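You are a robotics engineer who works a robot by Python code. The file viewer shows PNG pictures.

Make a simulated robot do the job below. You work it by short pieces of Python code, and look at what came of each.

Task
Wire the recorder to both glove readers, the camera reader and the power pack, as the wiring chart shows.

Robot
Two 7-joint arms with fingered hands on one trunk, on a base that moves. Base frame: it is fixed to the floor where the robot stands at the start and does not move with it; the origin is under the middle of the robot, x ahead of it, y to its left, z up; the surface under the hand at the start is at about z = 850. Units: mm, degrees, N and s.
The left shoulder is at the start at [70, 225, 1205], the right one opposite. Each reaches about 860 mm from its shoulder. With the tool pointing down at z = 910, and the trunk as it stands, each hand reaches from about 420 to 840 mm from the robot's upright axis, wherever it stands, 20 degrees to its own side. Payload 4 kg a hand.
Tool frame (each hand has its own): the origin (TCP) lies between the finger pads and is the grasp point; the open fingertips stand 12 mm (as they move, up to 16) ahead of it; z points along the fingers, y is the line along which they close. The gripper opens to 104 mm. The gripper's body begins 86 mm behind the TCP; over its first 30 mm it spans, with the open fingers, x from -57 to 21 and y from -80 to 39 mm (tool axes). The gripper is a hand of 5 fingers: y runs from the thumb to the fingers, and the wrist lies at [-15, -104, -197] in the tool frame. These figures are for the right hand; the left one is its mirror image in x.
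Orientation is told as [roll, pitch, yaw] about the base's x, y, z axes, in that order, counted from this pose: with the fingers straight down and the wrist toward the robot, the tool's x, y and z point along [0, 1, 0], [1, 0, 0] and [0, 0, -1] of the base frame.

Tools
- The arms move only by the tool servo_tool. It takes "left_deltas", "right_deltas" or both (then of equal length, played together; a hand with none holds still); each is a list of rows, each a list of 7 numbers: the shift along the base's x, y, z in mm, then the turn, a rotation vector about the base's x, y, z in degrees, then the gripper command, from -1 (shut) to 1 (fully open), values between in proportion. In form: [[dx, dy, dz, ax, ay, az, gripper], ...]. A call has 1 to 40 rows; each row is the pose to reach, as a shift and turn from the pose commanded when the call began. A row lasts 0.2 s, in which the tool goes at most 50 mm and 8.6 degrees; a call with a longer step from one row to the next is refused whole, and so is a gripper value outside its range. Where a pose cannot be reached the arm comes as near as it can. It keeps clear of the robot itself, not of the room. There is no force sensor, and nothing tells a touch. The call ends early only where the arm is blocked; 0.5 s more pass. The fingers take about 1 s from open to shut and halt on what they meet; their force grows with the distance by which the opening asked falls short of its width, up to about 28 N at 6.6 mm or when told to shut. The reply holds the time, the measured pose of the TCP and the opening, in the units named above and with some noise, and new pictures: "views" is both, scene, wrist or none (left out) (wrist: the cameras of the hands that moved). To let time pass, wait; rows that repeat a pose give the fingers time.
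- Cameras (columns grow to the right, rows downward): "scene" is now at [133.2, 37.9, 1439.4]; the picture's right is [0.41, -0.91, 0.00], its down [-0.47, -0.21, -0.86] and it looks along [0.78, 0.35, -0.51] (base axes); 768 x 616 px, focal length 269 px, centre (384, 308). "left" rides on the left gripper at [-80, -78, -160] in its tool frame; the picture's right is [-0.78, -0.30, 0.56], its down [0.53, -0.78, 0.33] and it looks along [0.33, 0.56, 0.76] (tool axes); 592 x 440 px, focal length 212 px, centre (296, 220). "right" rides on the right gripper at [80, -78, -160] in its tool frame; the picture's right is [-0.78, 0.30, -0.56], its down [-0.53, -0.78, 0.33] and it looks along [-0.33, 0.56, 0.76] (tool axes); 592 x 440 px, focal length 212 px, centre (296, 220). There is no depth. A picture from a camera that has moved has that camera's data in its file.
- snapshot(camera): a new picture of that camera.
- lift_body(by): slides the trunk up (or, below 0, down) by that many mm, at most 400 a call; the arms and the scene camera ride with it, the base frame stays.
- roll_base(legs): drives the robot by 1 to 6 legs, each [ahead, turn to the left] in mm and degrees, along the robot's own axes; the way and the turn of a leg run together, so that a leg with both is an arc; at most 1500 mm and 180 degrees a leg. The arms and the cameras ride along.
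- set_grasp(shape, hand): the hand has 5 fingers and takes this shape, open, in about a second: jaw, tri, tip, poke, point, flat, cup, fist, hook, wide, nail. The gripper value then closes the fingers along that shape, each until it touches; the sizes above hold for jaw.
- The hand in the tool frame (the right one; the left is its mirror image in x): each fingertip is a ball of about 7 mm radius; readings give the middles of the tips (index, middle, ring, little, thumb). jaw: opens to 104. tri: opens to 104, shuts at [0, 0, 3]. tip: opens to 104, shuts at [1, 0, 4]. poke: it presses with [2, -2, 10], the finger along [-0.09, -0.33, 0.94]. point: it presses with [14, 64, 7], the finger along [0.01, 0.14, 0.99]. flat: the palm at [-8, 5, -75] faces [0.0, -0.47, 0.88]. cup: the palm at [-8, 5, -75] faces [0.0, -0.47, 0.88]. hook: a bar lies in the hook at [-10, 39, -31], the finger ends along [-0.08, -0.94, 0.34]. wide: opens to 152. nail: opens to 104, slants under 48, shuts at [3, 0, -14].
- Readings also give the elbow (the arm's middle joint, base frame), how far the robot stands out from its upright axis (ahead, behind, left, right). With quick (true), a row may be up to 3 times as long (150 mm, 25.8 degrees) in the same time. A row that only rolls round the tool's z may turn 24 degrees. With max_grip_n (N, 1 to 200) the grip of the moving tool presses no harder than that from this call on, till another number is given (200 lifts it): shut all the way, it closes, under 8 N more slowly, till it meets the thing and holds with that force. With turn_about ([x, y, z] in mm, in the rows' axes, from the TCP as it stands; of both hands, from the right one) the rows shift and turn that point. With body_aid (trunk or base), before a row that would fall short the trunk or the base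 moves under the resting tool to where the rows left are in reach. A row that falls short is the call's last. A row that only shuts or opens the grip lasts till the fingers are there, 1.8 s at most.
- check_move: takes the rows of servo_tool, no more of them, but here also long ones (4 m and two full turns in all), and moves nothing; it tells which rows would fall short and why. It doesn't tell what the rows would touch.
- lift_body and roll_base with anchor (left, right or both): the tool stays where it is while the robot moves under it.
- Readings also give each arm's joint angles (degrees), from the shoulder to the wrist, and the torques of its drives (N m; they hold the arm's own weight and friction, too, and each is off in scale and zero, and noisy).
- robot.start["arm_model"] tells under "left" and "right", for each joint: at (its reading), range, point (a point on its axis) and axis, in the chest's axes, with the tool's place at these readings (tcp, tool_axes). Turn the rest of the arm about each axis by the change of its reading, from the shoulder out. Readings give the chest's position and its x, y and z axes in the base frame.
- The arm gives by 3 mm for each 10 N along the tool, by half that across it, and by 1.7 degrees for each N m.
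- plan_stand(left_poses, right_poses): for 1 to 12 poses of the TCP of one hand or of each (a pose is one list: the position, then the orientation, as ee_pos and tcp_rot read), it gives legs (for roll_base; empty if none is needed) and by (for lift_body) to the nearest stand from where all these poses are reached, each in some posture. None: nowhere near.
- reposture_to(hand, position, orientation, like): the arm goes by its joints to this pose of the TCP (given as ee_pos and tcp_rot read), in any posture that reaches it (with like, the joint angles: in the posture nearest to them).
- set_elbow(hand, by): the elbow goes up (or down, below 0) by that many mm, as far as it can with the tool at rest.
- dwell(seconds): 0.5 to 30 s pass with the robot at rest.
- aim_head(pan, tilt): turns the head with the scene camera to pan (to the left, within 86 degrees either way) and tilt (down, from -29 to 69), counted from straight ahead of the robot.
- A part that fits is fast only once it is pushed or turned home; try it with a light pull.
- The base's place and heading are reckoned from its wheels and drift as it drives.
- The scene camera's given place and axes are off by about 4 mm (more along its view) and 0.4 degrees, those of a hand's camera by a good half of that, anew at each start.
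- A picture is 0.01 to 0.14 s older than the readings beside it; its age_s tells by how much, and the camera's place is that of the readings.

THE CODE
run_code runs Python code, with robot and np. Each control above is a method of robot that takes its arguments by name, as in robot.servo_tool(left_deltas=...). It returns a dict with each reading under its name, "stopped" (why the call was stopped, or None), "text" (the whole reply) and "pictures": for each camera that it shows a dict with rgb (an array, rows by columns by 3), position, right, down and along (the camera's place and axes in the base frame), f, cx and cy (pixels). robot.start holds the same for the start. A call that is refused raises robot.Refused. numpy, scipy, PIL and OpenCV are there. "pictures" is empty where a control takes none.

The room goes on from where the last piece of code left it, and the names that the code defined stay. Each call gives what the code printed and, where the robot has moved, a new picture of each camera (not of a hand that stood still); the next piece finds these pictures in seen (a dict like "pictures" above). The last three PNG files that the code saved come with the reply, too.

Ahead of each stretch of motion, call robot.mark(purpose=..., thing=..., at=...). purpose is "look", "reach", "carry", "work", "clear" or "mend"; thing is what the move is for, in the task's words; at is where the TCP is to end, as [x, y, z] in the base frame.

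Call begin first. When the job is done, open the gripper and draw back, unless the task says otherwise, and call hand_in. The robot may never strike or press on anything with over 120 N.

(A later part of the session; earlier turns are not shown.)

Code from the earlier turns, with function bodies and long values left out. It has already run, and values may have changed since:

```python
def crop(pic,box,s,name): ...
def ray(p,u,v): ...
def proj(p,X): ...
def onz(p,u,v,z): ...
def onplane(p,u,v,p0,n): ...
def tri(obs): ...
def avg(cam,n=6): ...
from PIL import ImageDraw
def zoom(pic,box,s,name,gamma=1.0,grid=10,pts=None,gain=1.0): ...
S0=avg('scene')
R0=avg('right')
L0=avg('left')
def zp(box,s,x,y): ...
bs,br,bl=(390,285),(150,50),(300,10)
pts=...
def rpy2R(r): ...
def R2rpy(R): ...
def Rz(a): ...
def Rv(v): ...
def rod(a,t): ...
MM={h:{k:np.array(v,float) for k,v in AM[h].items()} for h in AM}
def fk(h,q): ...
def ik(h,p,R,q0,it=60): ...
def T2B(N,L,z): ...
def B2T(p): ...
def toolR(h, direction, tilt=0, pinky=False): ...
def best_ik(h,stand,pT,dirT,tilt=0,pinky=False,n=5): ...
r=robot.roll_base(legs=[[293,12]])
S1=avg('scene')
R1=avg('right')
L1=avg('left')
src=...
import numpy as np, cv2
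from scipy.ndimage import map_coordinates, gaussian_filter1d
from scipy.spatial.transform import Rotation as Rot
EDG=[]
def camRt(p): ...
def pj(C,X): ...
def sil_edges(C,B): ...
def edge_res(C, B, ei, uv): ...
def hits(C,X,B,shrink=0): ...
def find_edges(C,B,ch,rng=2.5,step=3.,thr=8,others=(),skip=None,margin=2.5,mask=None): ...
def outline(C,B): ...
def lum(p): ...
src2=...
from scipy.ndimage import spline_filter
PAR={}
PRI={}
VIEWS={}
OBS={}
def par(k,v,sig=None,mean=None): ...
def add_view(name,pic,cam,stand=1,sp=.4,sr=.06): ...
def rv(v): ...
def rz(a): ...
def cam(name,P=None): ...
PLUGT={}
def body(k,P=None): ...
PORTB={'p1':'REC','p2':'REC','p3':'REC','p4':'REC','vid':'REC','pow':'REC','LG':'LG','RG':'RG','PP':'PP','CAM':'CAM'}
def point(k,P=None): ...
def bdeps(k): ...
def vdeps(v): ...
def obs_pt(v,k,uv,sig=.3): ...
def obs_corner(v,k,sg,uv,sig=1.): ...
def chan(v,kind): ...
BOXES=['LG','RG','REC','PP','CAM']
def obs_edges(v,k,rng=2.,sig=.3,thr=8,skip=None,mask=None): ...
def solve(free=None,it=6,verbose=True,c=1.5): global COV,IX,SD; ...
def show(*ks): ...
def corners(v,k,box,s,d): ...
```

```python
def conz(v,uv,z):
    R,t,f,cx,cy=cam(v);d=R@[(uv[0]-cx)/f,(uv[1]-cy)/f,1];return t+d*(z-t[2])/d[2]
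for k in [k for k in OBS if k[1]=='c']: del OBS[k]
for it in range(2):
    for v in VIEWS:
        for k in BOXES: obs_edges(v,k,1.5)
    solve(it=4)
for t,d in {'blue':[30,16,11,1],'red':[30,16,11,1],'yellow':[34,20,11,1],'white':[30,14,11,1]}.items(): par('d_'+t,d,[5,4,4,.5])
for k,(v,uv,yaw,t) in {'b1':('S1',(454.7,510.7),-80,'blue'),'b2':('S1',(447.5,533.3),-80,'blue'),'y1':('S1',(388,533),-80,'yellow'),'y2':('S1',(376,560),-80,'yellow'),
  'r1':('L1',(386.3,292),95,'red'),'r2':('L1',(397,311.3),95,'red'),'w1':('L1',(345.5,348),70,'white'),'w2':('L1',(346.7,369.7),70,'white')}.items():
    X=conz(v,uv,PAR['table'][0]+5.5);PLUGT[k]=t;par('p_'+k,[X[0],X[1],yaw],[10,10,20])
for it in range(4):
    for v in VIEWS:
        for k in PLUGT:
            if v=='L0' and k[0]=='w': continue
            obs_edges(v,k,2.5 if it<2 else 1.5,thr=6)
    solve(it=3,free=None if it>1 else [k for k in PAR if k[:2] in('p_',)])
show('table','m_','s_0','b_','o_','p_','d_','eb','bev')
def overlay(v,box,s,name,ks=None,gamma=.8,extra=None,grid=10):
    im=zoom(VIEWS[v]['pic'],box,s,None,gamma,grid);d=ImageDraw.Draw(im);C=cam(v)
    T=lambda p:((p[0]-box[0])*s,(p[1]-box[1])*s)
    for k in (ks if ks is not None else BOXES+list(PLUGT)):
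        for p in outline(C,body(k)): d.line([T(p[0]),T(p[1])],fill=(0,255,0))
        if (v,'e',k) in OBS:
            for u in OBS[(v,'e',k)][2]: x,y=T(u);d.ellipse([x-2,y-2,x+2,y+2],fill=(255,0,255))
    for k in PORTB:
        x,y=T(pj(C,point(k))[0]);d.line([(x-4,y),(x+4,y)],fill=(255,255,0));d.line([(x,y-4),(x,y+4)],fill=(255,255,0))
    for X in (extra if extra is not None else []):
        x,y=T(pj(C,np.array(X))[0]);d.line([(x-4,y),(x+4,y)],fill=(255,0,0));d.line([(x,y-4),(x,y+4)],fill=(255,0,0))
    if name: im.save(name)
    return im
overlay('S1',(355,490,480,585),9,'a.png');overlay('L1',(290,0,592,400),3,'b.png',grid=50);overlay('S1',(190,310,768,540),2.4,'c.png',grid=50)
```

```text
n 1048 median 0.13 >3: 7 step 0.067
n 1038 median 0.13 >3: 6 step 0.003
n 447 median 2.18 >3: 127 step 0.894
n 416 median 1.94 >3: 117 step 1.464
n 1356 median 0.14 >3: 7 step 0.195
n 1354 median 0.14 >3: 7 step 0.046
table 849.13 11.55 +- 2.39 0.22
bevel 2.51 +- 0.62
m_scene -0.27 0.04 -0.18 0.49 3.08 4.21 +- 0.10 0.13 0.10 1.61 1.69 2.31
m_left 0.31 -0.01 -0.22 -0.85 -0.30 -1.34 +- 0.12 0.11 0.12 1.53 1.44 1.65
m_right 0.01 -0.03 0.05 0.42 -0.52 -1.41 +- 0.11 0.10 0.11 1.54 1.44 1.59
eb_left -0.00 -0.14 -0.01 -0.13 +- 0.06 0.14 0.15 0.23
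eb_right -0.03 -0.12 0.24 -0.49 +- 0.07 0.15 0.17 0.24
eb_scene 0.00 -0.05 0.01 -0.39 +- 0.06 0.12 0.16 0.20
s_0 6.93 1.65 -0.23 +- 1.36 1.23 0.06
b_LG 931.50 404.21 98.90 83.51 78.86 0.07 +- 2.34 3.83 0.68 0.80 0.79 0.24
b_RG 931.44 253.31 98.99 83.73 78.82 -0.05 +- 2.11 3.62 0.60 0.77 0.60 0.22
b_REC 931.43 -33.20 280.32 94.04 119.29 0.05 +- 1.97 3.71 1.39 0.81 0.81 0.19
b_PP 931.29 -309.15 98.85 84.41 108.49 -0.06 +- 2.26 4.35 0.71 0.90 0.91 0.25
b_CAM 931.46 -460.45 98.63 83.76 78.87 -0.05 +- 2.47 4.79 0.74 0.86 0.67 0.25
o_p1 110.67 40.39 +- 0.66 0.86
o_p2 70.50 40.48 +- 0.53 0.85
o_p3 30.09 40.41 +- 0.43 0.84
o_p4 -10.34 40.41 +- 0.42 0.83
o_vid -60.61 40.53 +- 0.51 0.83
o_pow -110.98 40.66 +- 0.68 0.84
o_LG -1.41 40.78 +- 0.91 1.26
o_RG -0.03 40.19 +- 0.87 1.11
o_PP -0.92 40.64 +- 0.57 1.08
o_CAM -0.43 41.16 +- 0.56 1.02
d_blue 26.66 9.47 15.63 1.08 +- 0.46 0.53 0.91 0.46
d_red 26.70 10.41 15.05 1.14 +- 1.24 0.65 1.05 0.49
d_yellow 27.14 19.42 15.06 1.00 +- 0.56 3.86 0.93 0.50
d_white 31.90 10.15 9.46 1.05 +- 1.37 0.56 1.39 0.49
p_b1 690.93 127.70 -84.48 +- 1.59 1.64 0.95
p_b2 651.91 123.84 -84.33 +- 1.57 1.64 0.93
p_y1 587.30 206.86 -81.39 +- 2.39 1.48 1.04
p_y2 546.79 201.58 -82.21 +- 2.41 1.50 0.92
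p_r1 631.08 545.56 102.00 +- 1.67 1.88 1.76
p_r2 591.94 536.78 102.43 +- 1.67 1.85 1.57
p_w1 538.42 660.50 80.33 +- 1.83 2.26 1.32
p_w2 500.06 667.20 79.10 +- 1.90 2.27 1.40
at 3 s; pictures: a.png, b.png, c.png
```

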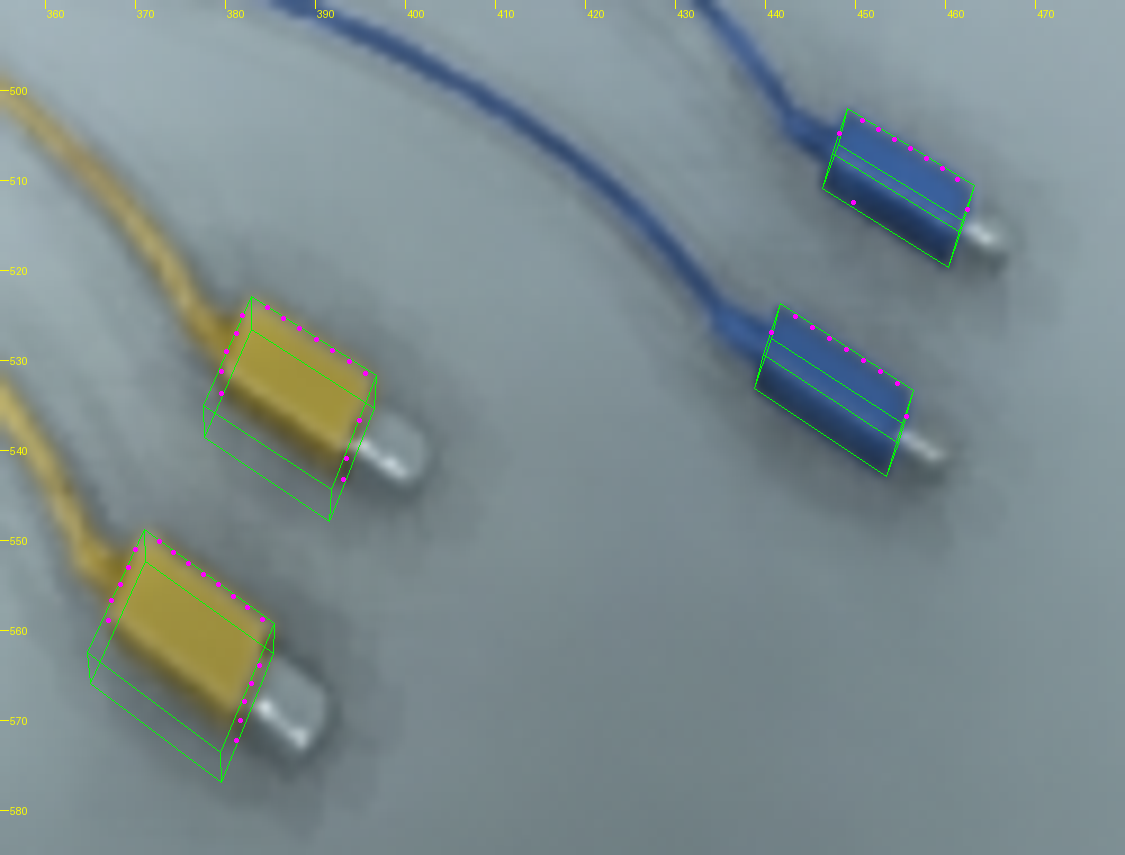

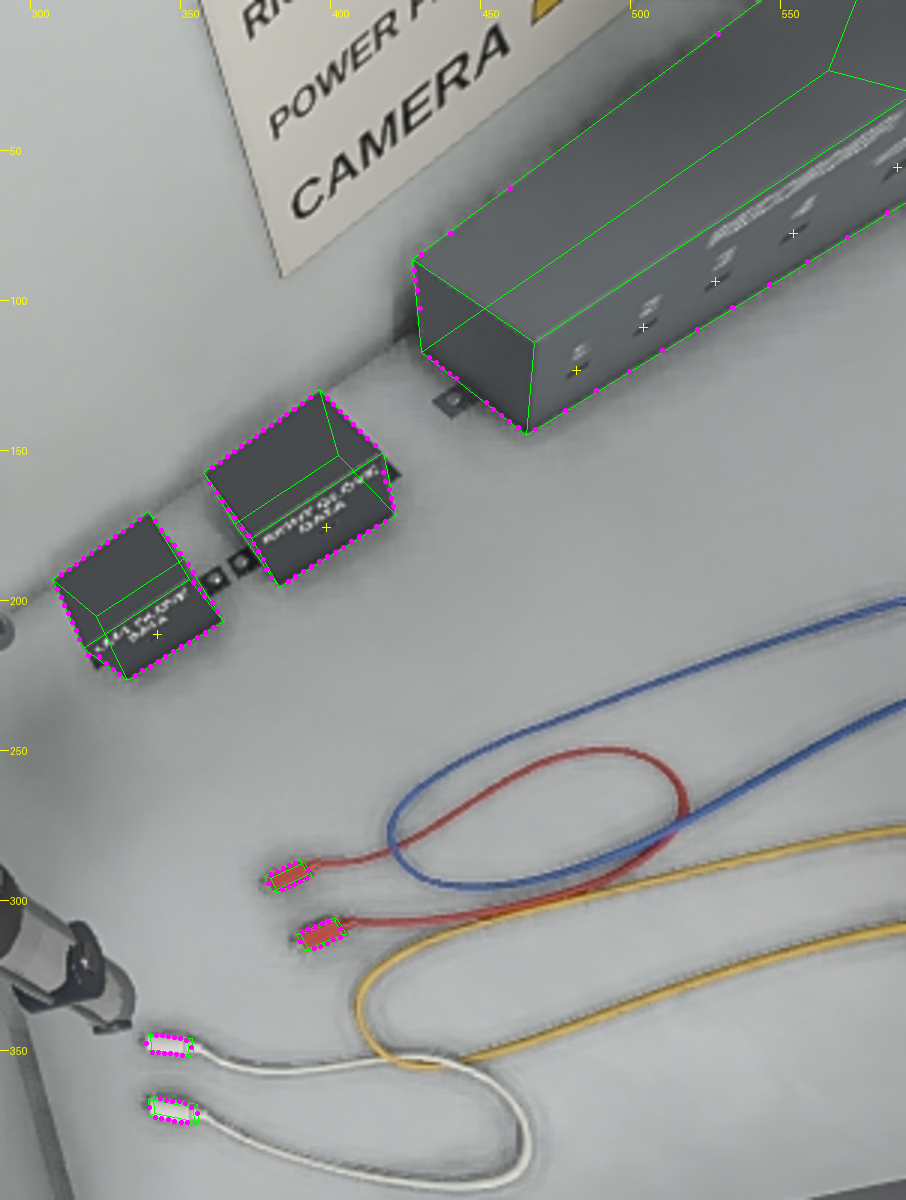

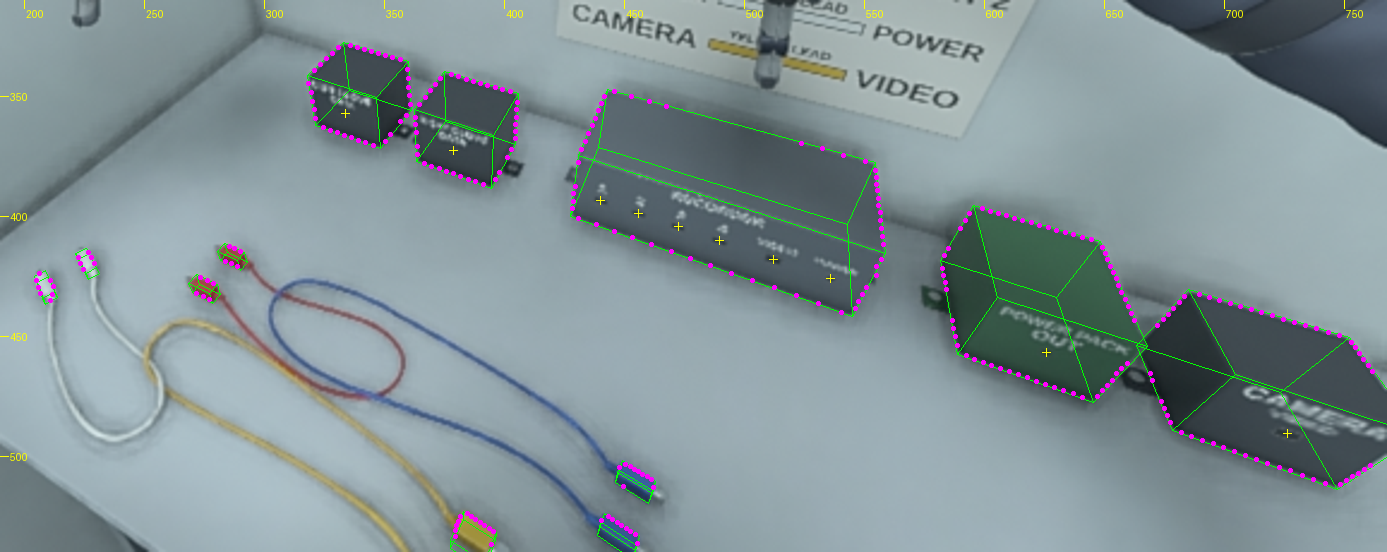

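```python
TH=PAR['table'][1]
from scipy.interpolate import PchipInterpolator
LAST=r
CMD={h:[np.array(r[h+'_ee_pos'],float),rpy2R(r[h+'_tcp_rot']),1.0] for h in('left','right')}
def gcmd(w): return float(np.clip(w/52.-1,-1,1))
def path(h,wps,vmax=42.,wmax=7.6,n=None,smooth=True):
    # wps: list of (pos,R or None,grip or None); returns rows relative to the commanded pose
    p0,R0_,g0=CMD[h];K=[np.r_[0,0,0,0,0,0,g0]];Rl=R0_
    for p,R,g in wps:
        Rl=Rl if R is None else R
        K.append(np.r_[np.array(p,float)-p0,Rot.from_matrix(Rl@R0_.T).as_rotvec(degrees=True),K[-1][6] if g is None else g])
    K=np.array(K);D=np.diff(K,axis=0)
    c=np.maximum(np.maximum(np.linalg.norm(D[:,:3],axis=1)/vmax,np.linalg.norm(D[:,3:6],axis=1)/wmax),1e-3)
    s=np.r_[0,np.cumsum(c)];ss=np.linspace(0,s[-1],400)
    Q=PchipInterpolator(s,K)(ss) if smooth else np.array([np.interp(ss,s,K[:,i]) for i in range(7)]).T
    D=np.diff(Q,axis=0);c=np.maximum(np.maximum(np.linalg.norm(D[:,:3],axis=1)/vmax,np.linalg.norm(D[:,3:6],axis=1)/wmax),1e-7)
    a=np.r_[0,np.cumsum(c)];need=int(np.ceil(a[-1]))+(2 if a[-1]>2.5 else 1 if a[-1]>1 else 0);need=max(need,1)
    n=max(need,n or 0)
    v=np.ones(n)
    if n>=5: v[[0,-1]]=.3;v[[1,-2]]=.7
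    elif n>=3: v[[0,-1]]=.5
    t=np.cumsum(v)/v.sum()*a[-1]
    return np.array([np.interp(t,a,Q[:,i]) for i in range(7)]).T
def both(lw,rw,**k):
    n=max(len(path('left',lw,**k)),len(path('right',rw,**k)))
    return dict(left=path('left',lw,n=n,**k),right=path('right',rw,n=n,**k))
def chk(**rows):
    r=robot.check_move(**{h+'_deltas':np.array(v).tolist() for h,v in rows.items()});print(r['text']);return r
def go(left=None,right=None,quiet=False,**kw):
    global LAST
    rows={h:np.array(v,float) for h,v in(('left',left),('right',right)) if v is not None}
    r=robot.servo_tool(**{h+'_deltas':v.tolist() for h,v in rows.items()},**kw);LAST=r
    for h,v in rows.items():
        CMD[h]=[CMD[h][0]+v[-1,:3],Rv(v[-1,3:6])@CMD[h][1],v[-1,6]]
        if not quiet: state(h)
    if r['stopped']: print('STOPPED',r['stopped']);print(r['text'])
    return r
def f1(x,n=1): return '['+', '.join(f'{v:.{n}f}' for v in np.ravel(x))+']'
def state(h,r=None):
    r=r or LAST;p=np.array(r[h+'_ee_pos']);R=rpy2R(r[h+'_tcp_rot'])
    print(h,'t',r['time'],'pos',f1(p),'T',f1(B2T(p)),'rot',r[h+'_tcp_rot'],'dev(T)',f1(B2T(p-CMD[h][0])),f1(B2T(Rot.from_matrix(R@CMD[h][1].T).as_rotvec(degrees=True))),'gap',r[h+'_finger_gap'])
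    print('   q',r[h+'_joint angles'],'tq',r[h+'_joint torques'],'tips',r[h+'_fingertips'][0],r[h+'_fingertips'][4],'chest z',r['chest position'][2])
robot.mark(purpose='reach',thing='blue lead',at=[691,128,910])
r=robot.set_grasp(shape='tip',hand='left');LAST=r;print(r['text'])
```

```text
time: 3.5
left_ee_pos: [634.1, 545.9, 1189.3]
left_tcp_rot: [-0.1, 0.0, 12.0]
left_finger_gap: 98.5
left_shape: tip
left_fingertips: [[-0.3, 58.2, 2.0], [9.1, -4.1, -46.2], [24.6, -7.0, -54.2], [36.7, -8.6, -55.8], [0.0, -58.9, 2.5]]
left_joint angles: [27.2, 92.4, 6.6, 113.4, 90.9, -86.1, 23.7]
left_joint torques: [7.44, 9.59, 6.46, -1.35, -0.32, 0.56, 0.09]
left_elbow: [264.0, 592.4, 1227.3]
right_ee_pos: [869.3, 149.4, 1174.2]
right_tcp_rot: [0.0, 0.0, 11.9]
right_finger_gap: 103.6
right_shape: jaw
right_fingertips: [[6.3, 57.6, 3.2], [-11.2, 59.2, 4.0], [-28.1, 59.6, -0.4], [-42.1, 56.6, -19.5], [-0.6, -58.8, 2.6]]
right_joint angles: [99.1, 15.9, -72.3, 89.6, -117.1, 98.3, -112.5]
right_joint torques: [17.69, 0.56, 6.7, 0.2, -0.66, -0.22, -0.03]
right_elbow: [742.7, -178.1, 1262.6]
trunk travel left (down, up): [-700.0, 240.0]
robot x, y, heading: [300.8, 36.0, 11.9]
stands out: [654.0, 270.0, 620.0, 367.0]
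chest position: [302.9, 33.1, 1205.4]
chest axes: [[0.9783, 0.2071, -0.0003], [-0.2071, 0.9783, -0.0002], [0.0002, 0.0003, 1.0]]
head pan, tilt: [24.4, 31.0]
at 4 s; pictures: scene, left
```

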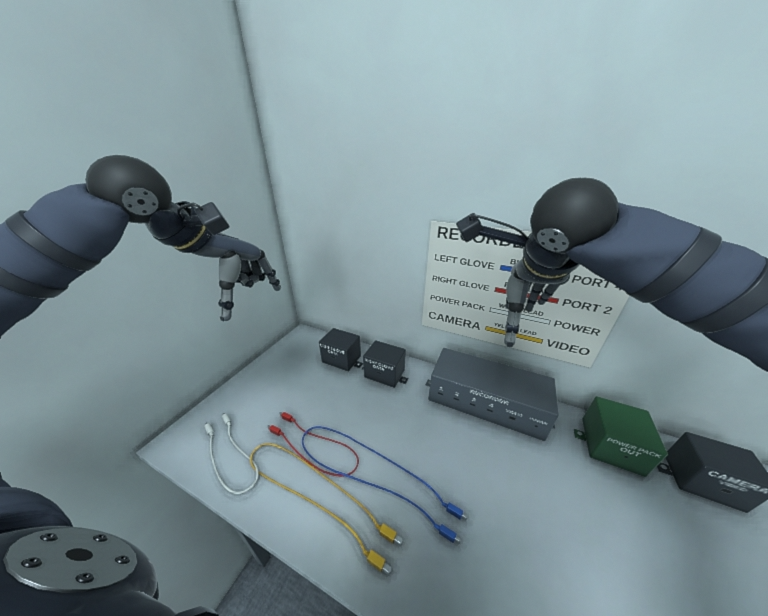

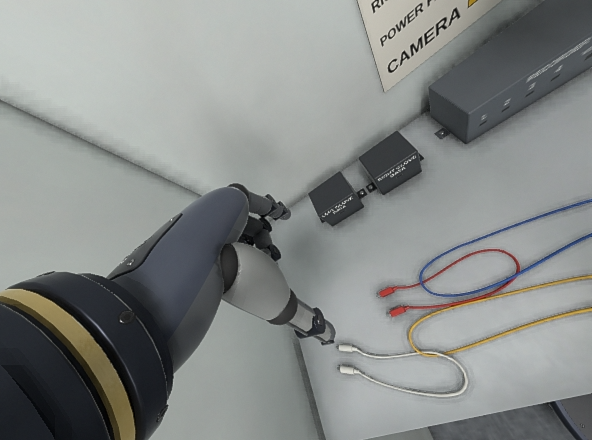

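```python
def plugpose(k):
    c,R,h,_=body(k);return c,PAR['p_'+k][2]
def lrows(h,poses):
    p0,R0_,g=CMD[h]
    return np.array([np.r_[p-p0,Rot.from_matrix(R@R0_.T).as_rotvec(degrees=True),g] for p,R in poses])
nB=T2B(1,0,0);lB=T2B(0,1,0);ez=np.array([0,0,1.])
def seq(h,items,tilt):
    out=[]
    for k in items:
        if k in PLUGT:
            c,y=plugpose(k);R=toolR(h,y,tilt);out+=[(c+60*ez,R),(c+4*ez,R),(c+60*ez,R)]
        else:
            c=point(k);R=toolR(h,TH,tilt);out+=[(c-90*nB+10*ez,R),(c-12*nB,R),(c-60*nB+50*ez,R)]
    return out
for tilt in [30,20]:
    chk(left=lrows('left',seq('left',['b1','LG','b2','p4'],tilt)))
    chk(left=lrows('left',seq('left',['b2','p4','r2','RG'],tilt)))
    chk(left=lrows('left',seq('left',['LG','r2','RG','r1','p2'],tilt)))
```

```text
left hand would fall short: row 10, 11, 12 (row 10: the arm would meet the robot's body; short by 44.0 mm and 23.0 degrees; another posture of the arm reaches the last pose; with body_aid the robot looks for a place from which the rows are in reach)
left fingertips at the last pose, as now bent (base frame): [[852.0, 189.0, 939.0], [833.0, 122.0, 975.0], [816.0, 115.0, 974.0], [805.0, 111.0, 971.0], [875.0, 74.0, 938.0]]
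left hand would fall short: row 1, 2, 3, 4, 5, 6, 7 (row 1: joint 4 at its end (1 is at the shoulder); short by 240.0 mm and 15.0 degrees; another posture of the arm reaches the last pose; with body_aid the robot looks for a place from which the rows are in reach)
left fingertips at the last pose, as now bent (base frame): [[793.0, 480.0, 938.0], [773.0, 413.0, 975.0], [757.0, 406.0, 974.0], [745.0, 402.0, 971.0], [816.0, 365.0, 938.0]]
left hand would fall short: row 10, 11, 12, 13, 14, 15 (row 10: joint 6, 7 at its end (1 is at the shoulder); short by 175.0 mm and 76.0 degrees; another posture of the arm reaches the last pose; with body_aid the robot looks for a place from which the rows are in reach)
left fingertips at the last pose, as now bent (base frame): [[836.0, 268.0, 939.0], [817.0, 201.0, 975.0], [800.0, 195.0, 974.0], [788.0, 190.0, 971.0], [859.0, 154.0, 938.0]]
left hand would fall short: row 1, 2, 3, 4, 5, 7, 8, 9, 10, 11, 12 (row 1: joint 1, 2 at its end (1 is at the shoulder); short by 51.0 mm and 2.0 degrees; another posture of the arm reaches the last pose; with body_aid the robot looks for a place from which the rows are in reach)
left fingertips at the last pose, as now bent (base frame): [[852.0, 189.0, 938.0], [839.0, 123.0, 980.0], [822.0, 117.0, 982.0], [811.0, 112.0, 981.0], [875.0, 74.0, 938.0]]
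left hand would fall short: row 1, 2, 3, 4 (row 1: joint 4 at its end (1 is at the shoulder); short by 252.0 mm and 10.0 degrees; another posture of the arm reaches the last pose; with body_aid the robot looks for a place from which the rows are in reach)
left fingertips at the last pose, as now bent (base frame): [[793.0, 480.0, 938.0], [780.0, 414.0, 980.0], [763.0, 408.0, 982.0], [751.0, 403.0, 981.0], [815.0, 365.0, 938.0]]
left hand would fall short: row 10, 11, 12, 13 (row 10: joint 6, 7 at its end (1 is at the shoulder); short by 160.0 mm and 68.0 degrees; another posture of the arm reaches the last pose; with body_aid the robot looks for a place from which the rows are in reach)
left fingertips at the last pose, as now bent (base frame): [[836.0, 268.0, 938.0], [823.0, 202.0, 980.0], [806.0, 196.0, 982.0], [795.0, 192.0, 981.0], [858.0, 154.0, 938.0]]
at 4 s; pictures: scene
```

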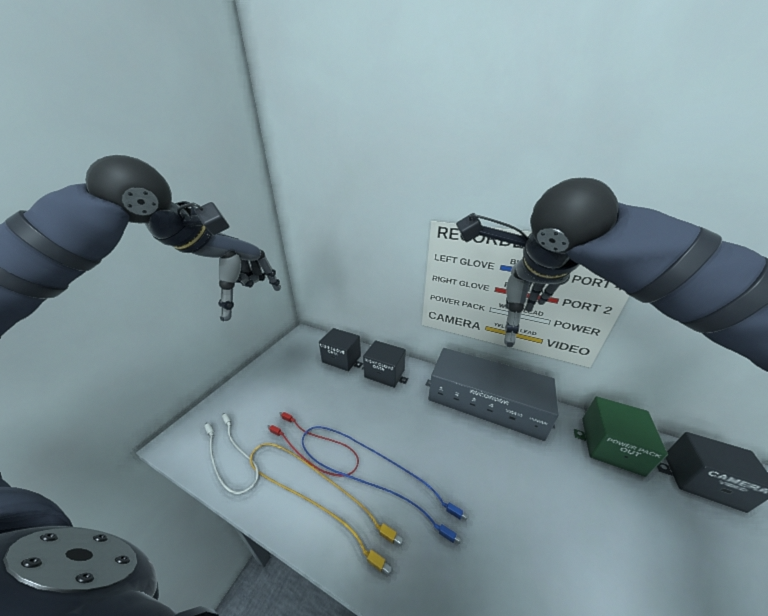

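```python
def chest(r=None):
    r=r or LAST;return np.array(r['chest position'],float),np.array(r['chest axes'],float).T
def wrap(a): return (a+180)%360-180
def subprob1(a,p,q):
    p=p-a*(a@p);q=q-a*(a@q);return np.arctan2(a@np.cross(p,q),p@q)
def three(a1,a2,a3,R):
    # R = rot(a1,t1) rot(a2,t2) rot(a3,t3)
    q=R@a3;c=a1@a2;al=((a2@a3)*c-(a1@q))/(c*c-1);be=((a1@q)*c-(a2@a3))/(c*c-1);x=np.cross(a1,a2)
    g2=(1-al*al-be*be-2*al*be*c)/(x@x)
    if g2<0: return []
    out=[]
    for s in(1,-1):
        z=al*a1+be*a2+s*np.sqrt(g2)*x;t2=subprob1(a2,a3,z);t1=subprob1(a1,z,q)
        M=(rod(a1,t1)@rod(a2,t2)).T@R;v=np.cross(a3,a2);t3=subprob1(a3,v,M@v);out.append(np.degrees([t1,t2,t3]))
    return out
def allik(h,p,R,step=6):
    m=MM[h];A=m['axis']/np.linalg.norm(m['axis'],axis=1)[:,None];S=m['point'][1];E=m['point'][3];W0=m['point'][5]
    Rt=R@m['tool_axes'];W=p+Rt@(W0-m['tcp']);d=np.linalg.norm(W-S)
    qs=np.linspace(2,144,285);ws=np.array([rod(A[3],np.radians(q-m['at'][3]))@(W0-E)+E for q in qs]) if h not in _WS else _WS[h];_WS[h]=ws
    ds=np.linalg.norm(ws-S,axis=1);k=np.argmax(ds)
    if d>ds[k] or d<ds[-1]: return []
    q4=np.interp(-d,-ds[k:],qs[k:]);R4=rod(A[3],np.radians(q4-m['at'][3]));w=R4@(W0-E)+E-S;u=(W-S)/d;w/=np.linalg.norm(w)
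    ax=np.cross(w,u);Rb=rod(ax/np.linalg.norm(ax),np.arctan2(np.linalg.norm(ax),w@u));out=[]
    dn=-ez+u*u[2];dn/=np.linalg.norm(dn);e0=Rb@(E-S);f0=subprob1(u,e0,dn);sg=1 if h=='left' else -1
    lo,hi=m['range'].T
    for sw in range(-60,181,step):
        Rs=rod(u,f0+sg*np.radians(sw))@Rb
        for a in three(A[0],A[1],A[2],Rs):
            for b in three(A[4],A[5],A[6],(Rs@R4).T@Rt):
                q=wrap(m['at']+np.r_[a,q4-m['at'][3],b]);mg=np.minimum(q-lo,hi-q).min()
                if mg>0: out.append((sw,q,mg,Rs@(E-S)+S))
    return out
_WS={}
def swmap(h,p,R,ch=None,label=''):
    c,A=ch or chest();o=allik(h,A.T@(p-c),A.T@R);s=label
    for br in(1,-1):
        oo=[x for x in o if np.sign(x[1][5])==br and x[1][1]<100]
        if oo:
            b=max(oo,key=lambda x:x[2]);sw=sorted(x[0] for x in oo if x[2]>3);seg=[]
            for x in sw:
                if seg and x-seg[-1][1]<=6: seg[-1][1]=x
                else: seg.append([x,x])
            s+=f" | q6{'+' if br>0 else '-'} {seg} best {b[2]:.0f}@{b[0]} q{b[1].round().astype(int).tolist()}"
    print(s)
for tilt in[30,15]:
  for h,ks in[('left',['b1','b2','LG','p4','r1','r2','RG','p2','w2']),('right',['b2','p4','y1','y2','vid','CAM','pow','PP'])]:
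    print(h,tilt)
    for k in ks: swmap(h,*seq(h,[k],tilt)[1],label=k)
for h in CMD: swmap(h,*CMD[h][:2],label=h+' now')
```

```text
left 30
b1 | q6+ [] best 2@42 q[15, 33, -48, 129, -162, 67, -114] | q6- [[-24, 126]] best 15@-12 q[-9, -8, -15, 129, 12, -81, 16]
b2 | q6- [[-24, 120]] best 9@-18 q[-18, -10, -15, 135, 10, -80, 12]
LG | q6+ [[-36, 12], [78, 126]] best 24@114 q[94, 52, -123, 92, -138, 73, -21] | q6- [[-36, 126]] best 30@6 q[26, 10, 7, 92, -26, -85, 85]
p4 | q6+ [[18, 24], [66, 138]] best 12@102 q[82, -11, -109, 59, -124, 100, -7] | q6- [[18, 24], [66, 84]] best 6@78 q[71, -9, -90, 59, 33, -109, 164]
r1 | q6+ [[-42, -42], [108, 132]] best 14@120 q[92, 46, -128, 83, -82, 101, 45] | q6- [[-42, -42], [108, 132]] best 14@120 q[92, 46, -128, 83, 98, -101, -135]
r2 | q6+ [[108, 126]] best 16@120 q[94, 50, -130, 93, -83, 99, 50] | q6- [[108, 126]] best 16@120 q[94, 50, -130, 93, 97, -99, -130]
RG | q6+ [[-24, 24], [72, 132]] best 26@108 q[88, 36, -115, 94, -134, 89, -10] | q6- [[-24, 102]] best 20@0 q[25, -3, -6, 94, -40, -93, 94]
p2 | q6+ [[0, 18], [78, 144]] best 22@120 q[93, -1, -124, 75, -112, 91, 1] | q6- [[0, 18], [78, 84]] best 8@6 q[35, -15, -30, 75, -43, -106, 119]
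w2 | q6+ [[-60, 0], [96, 114]] best 18@-18 q[19, -4, 45, 106, 118, 97, -77] | q6- [[-60, 0], [96, 114]] best 18@-18 q[19, -4, 45, 106, -62, -97, 103]
right 30
b2 | q6+ [[84, 138]] best 14@102 q[80, -9, -111, 65, -58, 100, 89] | q6- [[84, 138]] best 14@102 q[80, -9, -111, 65, 122, -100, -91]
p4 | q6+ [[12, 18], [78, 144]] best 17@108 q[86, -5, -114, 67, -119, 98, -3] | q6- [[12, 18], [78, 84]] best 6@12 q[40, -17, -37, 67, -37, -109, 127]
y1
y2 | q6+ [] best 2@66 q[60, -21, -90, 60, -81, 112, 104] | q6- [] best 2@66 q[60, -21, -90, 60, 99, -112, -76]
vid | q6+ [[0, 18], [78, 144]] best 23@120 q[93, 0, -124, 76, -112, 91, 2] | q6- [[0, 18], [78, 84]] best 8@6 q[34, -15, -30, 76, -43, -107, 118]
CAM | q6+ [[-42, 12], [78, 126]] best 24@114 q[94, 54, -123, 93, -138, 73, -21] | q6- [[-42, 126]] best 30@6 q[25, 10, 8, 93, -26, -85, 85]
pow | q6+ [[-6, 18], [78, 144]] best 22@120 q[94, 8, -125, 83, -115, 89, 2] | q6- [[-6, 18], [78, 84]] best 10@6 q[31, -10, -26, 83, -42, -105, 113]
PP | q6+ [[-24, 24], [72, 132]] best 26@108 q[88, 37, -115, 95, -134, 89, -10] | q6- [[-24, 102]] best 21@0 q[25, -2, -5, 95, -40, -93, 94]
left 15
b1 | q6+ [[78, 132]] best 6@108 q[89, 26, -125, 129, -158, 66, -54] | q6- [[-24, 132]] best 15@-6 q[-4, -4, -27, 129, -5, -88, 22]
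b2 | q6+ [] best 3@114 q[93, 21, -132, 135, -161, 71, -42] | q6- [[-30, 132]] best 9@-18 q[-14, -10, -26, 135, -11, -86, 14]
LG | q6+ [[-48, 12], [66, 132]] best 34@108 q[90, 49, -113, 82, -126, 81, -41] | q6- [[-48, 132]] best 33@108 q[90, 49, -113, 82, 54, -81, 139]
p4 | q6+ [[66, 126]] best 9@90 q[78, -14, -97, 45, -125, 105, -27] | q6- [[66, 126]] best 9@90 q[78, -14, -97, 45, 55, -105, 153]
r1 | q6+ [[-60, -54], [96, 132]] best 18@120 q[96, 51, -129, 82, -75, 96, 31] | q6- [[-60, -54], [96, 132]] best 18@120 q[96, 51, -129, 82, 105, -96, -149]
r2 | q6+ [[96, 126]] best 17@114 q[93, 58, -123, 92, -80, 98, 37] | q6- [[96, 126]] best 17@114 q[93, 58, -123, 92, 100, -98, -143]
RG | q6+ [[-24, 18], [60, 138]] best 27@114 q[94, 30, -120, 84, -116, 87, -25] | q6- [[-24, 24], [60, 138]] best 21@102 q[86, 33, -106, 84, 55, -94, 151]
p2 | q6+ [[78, 144]] best 20@114 q[90, -1, -117, 64, -105, 95, -18] | q6- [[78, 144]] best 13@102 q[85, 1, -107, 64, 65, -101, 159]
w2 | q6+ [[-60, -12], [96, 114]] best 18@-36 q[36, -5, 59, 100, 107, 95, -95] | q6- [[-60, -12]] best 18@-36 q[36, -5, 59, 100, -73, -95, 85]
right 15
b2 | q6+ [[66, 144]] best 24@96 q[80, 2, -105, 78, -62, 91, 85] | q6- [[66, 144]] best 24@96 q[80, 2, -105, 78, 118, -91, -95]
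p4 | q6+ [[78, 144]] best 15@108 q[86, -8, -112, 55, -108, 98, -20] | q6- [[78, 144]] best 13@102 q[84, -7, -107, 55, 66, -101, 159]
y1 | q6+ [[60, 114]] best 10@72 q[66, -13, -90, 68, -78, 102, 93] | q6- [[60, 114]] best 10@72 q[66, -13, -90, 68, 102, -102, -87]
y2 | q6+ [[54, 114]] best 11@72 q[65, -12, -92, 76, -77, 98, 100] | q6- [[54, 114]] best 11@72 q[65, -12, -92, 76, 103, -98, -80]
vid | q6+ [[0, 0], [78, 144]] best 21@120 q[93, -2, -122, 65, -100, 92, -17] | q6- [[0, 0], [78, 144]] best 12@102 q[85, 2, -107, 65, 65, -101, 160]
CAM | q6+ [[-48, 12], [66, 132]] best 34@108 q[90, 50, -113, 83, -126, 81, -41] | q6- [[-48, 132]] best 33@108 q[90, 50, -113, 83, 54, -81, 139]
pow | q6+ [[-6, 0], [78, 144]] best 24@120 q[95, 6, -123, 72, -102, 90, -16] | q6- [[-6, 0], [78, 144]] best 12@102 q[85, 11, -107, 72, 63, -100, 160]
PP | q6+ [[-24, 18], [66, 132]] best 27@114 q[94, 32, -120, 85, -116, 87, -25] | q6- [[-24, 18], [66, 132]] best 21@102 q[86, 35, -106, 85, 55, -94, 151]
left now | q6+ [[42, 78]] best 16@66 q[46, 89, -10, 114, -91, 90, -156] | q6- [[42, 78]] best 30@78 q[31, 98, -1, 114, 95, -80, 24]
right now | q6+ [[60, 162]] best 39@114 q[122, 17, -103, 90, -95, 76, -106] | q6- [[60, 162]] best 39@114 q[122, 17, -103, 90, 85, -76, 74]
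at 4 s; pictures: none, as the robot has not moved
```

```python
TILT=15
c,y=plugpose('b1');Rg=toolR('left',y,TILT)
CMD['left'][0]=np.array([633.85,545.7,1189.4])
rows=path('left',[(c+[-10,60,150],Rg,gcmd(40)),(c+50*ez,Rg,gcmd(28))])
print(len(rows));r=chk(left=rows)
```

```text
15
left hand would fall short: row 13, 14, 15 (row 13: joint 1, 2 at its end (1 is at the shoulder); short by 29.0 mm and 0.0 degrees; another posture of the arm reaches the last pose; with body_aid the robot looks for a place from which the rows are in reach)
left fingertips at the last pose, as now bent (base frame): [[748.0, 132.0, 906.0], [684.0, 148.0, 950.0], [680.0, 165.0, 953.0], [677.0, 177.0, 953.0], [632.0, 122.0, 906.0]]
at 4 s; pictures: scene
```

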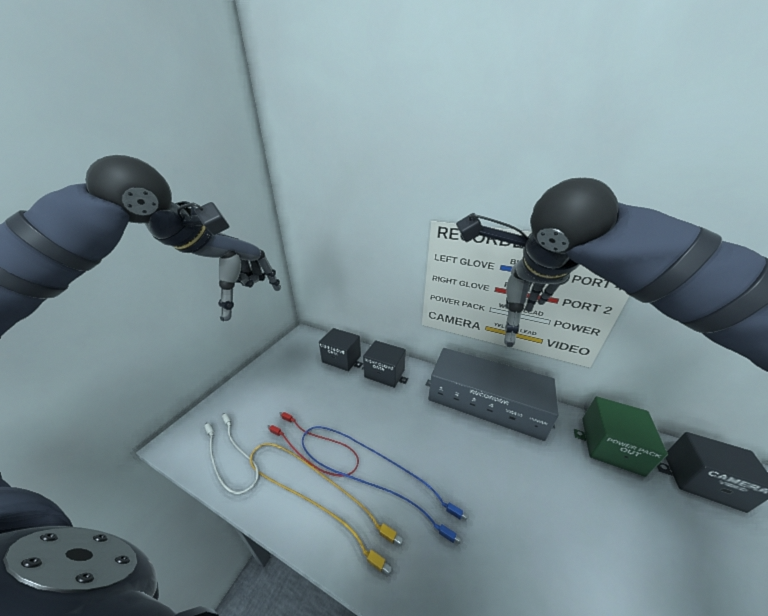

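```python
p0=CMD['left'][0]
for via in [p0+[0,-20,-150],p0+[80,-30,-150],p0+[150,-60,-60]]:
    rows=path('left',[(via,None,gcmd(80)),(c+[10,60,110],Rg,gcmd(40)),(c+50*ez,Rg,gcmd(28))])
    r=robot.check_move(left_deltas=rows.tolist());print(len(rows),r['text'].split('\n')[0])
for t in [15,12,10]:
  for dz in [0,50,90]:
    swmap('left',c+dz*ez,toolR('left',y,t),label=f'{t} {dz}')
```

```text
17 every row is in reach
17 left hand would fall short: row 15, 16, 17 (row 15: joint 1, 2 at its end (1 is at the shoulder); short by 24.0 mm and 0.0 degrees; another posture of the arm reaches the last pose; with body_aid the robot looks for a place from which the rows are in reach)
17 left hand would fall short: row 15, 16, 17 (row 15: joint 1, 2 at its end (1 is at the shoulder); short by 22.0 mm and 0.0 degrees; another posture of the arm reaches the last pose; with body_aid the robot looks for a place from which the rows are in reach)
15 0 | q6+ [[78, 132]] best 6@108 q[89, 26, -125, 129, -158, 66, -53] | q6- [[-24, 132]] best 15@-6 q[-4, -4, -27, 129, -5, -87, 22]
15 50 | q6+ [[54, 138]] best 11@78 q[65, 35, -91, 133, -153, 81, -82] | q6- [[-18, 138]] best 11@-12 q[-1, -12, -25, 133, -9, -97, 16]
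15 90 | q6+ [[42, 144]] best 8@54 q[45, 29, -63, 136, -154, 96, -102] | q6- [[-12, 144]] best 8@18 q[19, 8, -38, 136, 8, -107, 45]
12 0 | q6+ [[78, 132]] best 9@114 q[94, 21, -129, 128, -155, 66, -50] | q6- [[-24, 132]] best 16@-6 q[-3, -4, -29, 128, -9, -88, 22]
12 50 | q6+ [[54, 144]] best 11@78 q[66, 33, -91, 133, -152, 84, -83] | q6- [[-18, 144]] best 11@-6 q[2, -8, -29, 133, -10, -99, 21]
12 90 | q6+ [[42, 150]] best 9@54 q[46, 27, -64, 135, -154, 100, -103] | q6- [[-12, 150]] best 9@36 q[31, 18, -50, 135, 16, -106, 61]
10 0 | q6+ [[78, 138]] best 11@120 q[98, 16, -133, 128, -153, 66, -45] | q6- [[-24, 138]] best 16@-6 q[-3, -4, -31, 128, -11, -89, 22]
10 50 | q6+ [[54, 144]] best 12@78 q[67, 32, -91, 132, -152, 87, -83] | q6- [[-18, 144]] best 12@-6 q[2, -8, -31, 132, -12, -100, 20]
10 90 | q6+ [[48, 150]] best 9@60 q[52, 28, -70, 135, -152, 100, -98] | q6- [[-12, 150]] best 9@48 q[42, 23, -60, 135, 22, -104, 71]
at 4 s; pictures: scene
```

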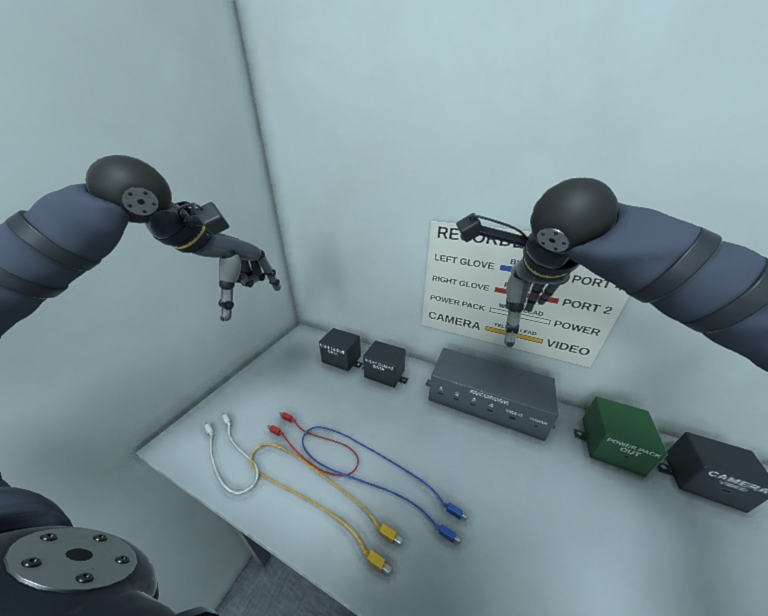

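```python
rows=path('left',[(p0+[0,-20,-150],None,gcmd(80)),(c+[10,60,110],Rg,gcmd(40)),(c+50*ez,Rg,gcmd(28))])
more=lrows('left',[(c+4*ez,Rg),(c+60*ez,Rg)]+seq('left',['LG'],TILT))
r=robot.check_move(left_deltas=np.vstack([rows,more]).tolist());print(r['text'])
if 'every row' in r['text']:
    robot.mark(purpose='reach',thing='blue lead',at=(c+4*ez).tolist())
    go(left=rows);print(LAST['left_elbow'],LAST['left_fingertips'])
```

```text
every row is in reach
left fingertips at the last pose, as now bent (base frame): [[763.0, 626.0, 939.0], [753.0, 561.0, 983.0], [737.0, 555.0, 986.0], [725.0, 550.0, 986.0], [785.0, 511.0, 939.0]]
left t 7.4 pos [688.5, 126.4, 905.6] T [699.9, -14.0, 905.6] rot [-14.7, -0.1, 5.5] dev(T) [-2.6, -0.8, -1.3] [0.3, -0.1, -0.0] gap 26.2
   q [23.1, 20.8, -49.2, 133.2, 12.2, -96.0, 58.9] tq [10.47, 0.55, 2.82, 3.74, -0.52, 0.56, 0.1] tips [-0.1, 20.2, 4.1] [-0.1, -20.9, 3.1] chest z 1205.3
[436.9, 393.9, 920.4] [[-0.1, 20.2, 4.1], [8.7, -4.7, -47.4], [24.8, -7.0, -55.7], [36.4, -8.8, -60.8], [-0.1, -20.9, 3.1]]
at 7 s; pictures: scene, left
```

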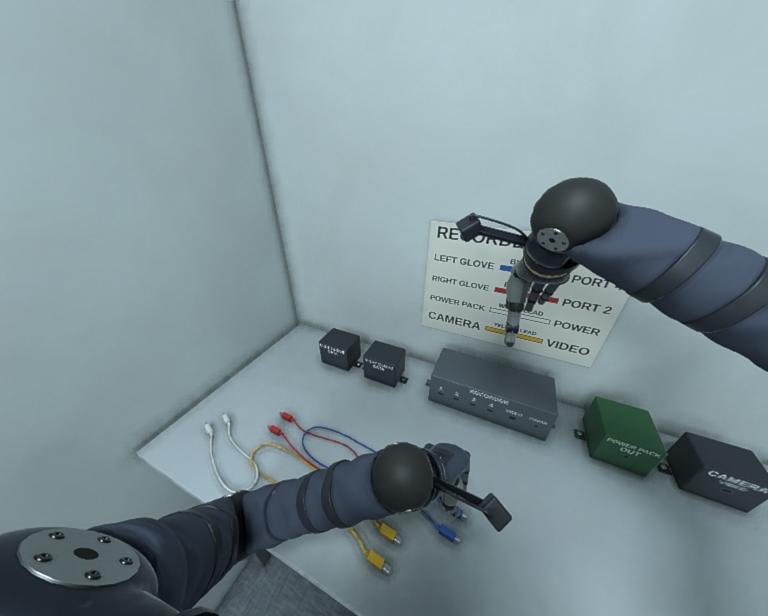

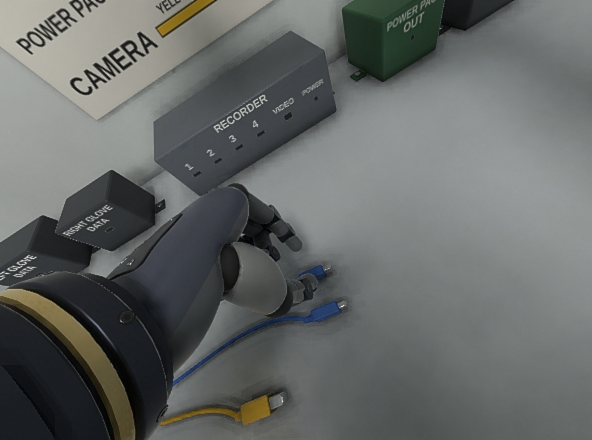

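```python
L2=avg('left');R2=avg('right');S2=avg('scene')
print(f1(L2['position'],2),f1(seen['left']['position'],2),f1(R2['position'],2),f1(R1['position'],2),f1(S2['position'],2),f1(S1['position'],2))
pm=np.array(LAST['left_ee_pos']);Rm=rpy2R(LAST['left_tcp_rot'])
print(f1(Rm.T@(L2['position']-pm),2), np.round(Rm.T@camRt(L2)[0],4).tolist())
print(np.round(rpy2R(robot.start['left_tcp_rot']).T@camRt(L0)[0],4).tolist(),f1(rpy2R(robot.start['left_tcp_rot']).T@(L0['position']-robot.start['left_ee_pos']),2))
zoom(L2,(270,230,365,335),11,'a.png',0.8)
zoom(L2,(225,380,305,435),12,'b.png',0.8)
zoom(L2,(170,80,340,195),8,'c.png',0.8)
```

```text
[616.50, 83.00, 1081.20] [616.50, 83.00, 1081.20] [775.20, 211.80, 1333.70] [775.90, 211.50, 1334.10] [425.00, 96.90, 1439.30] [424.40, 96.80, 1439.50]
[-79.70, -75.52, -160.77] [[-0.7765, 0.5347, 0.3334], [-0.2969, -0.7771, 0.555], [0.5558, 0.332, 0.7621]]
[[-0.7761, 0.5338, 0.3359], [-0.2946, -0.7777, 0.5553], [0.5576, 0.332, 0.7608]] [-80.87, -77.80, -157.16]
at 7 s; pictures: a.png, b.png, c.png
```

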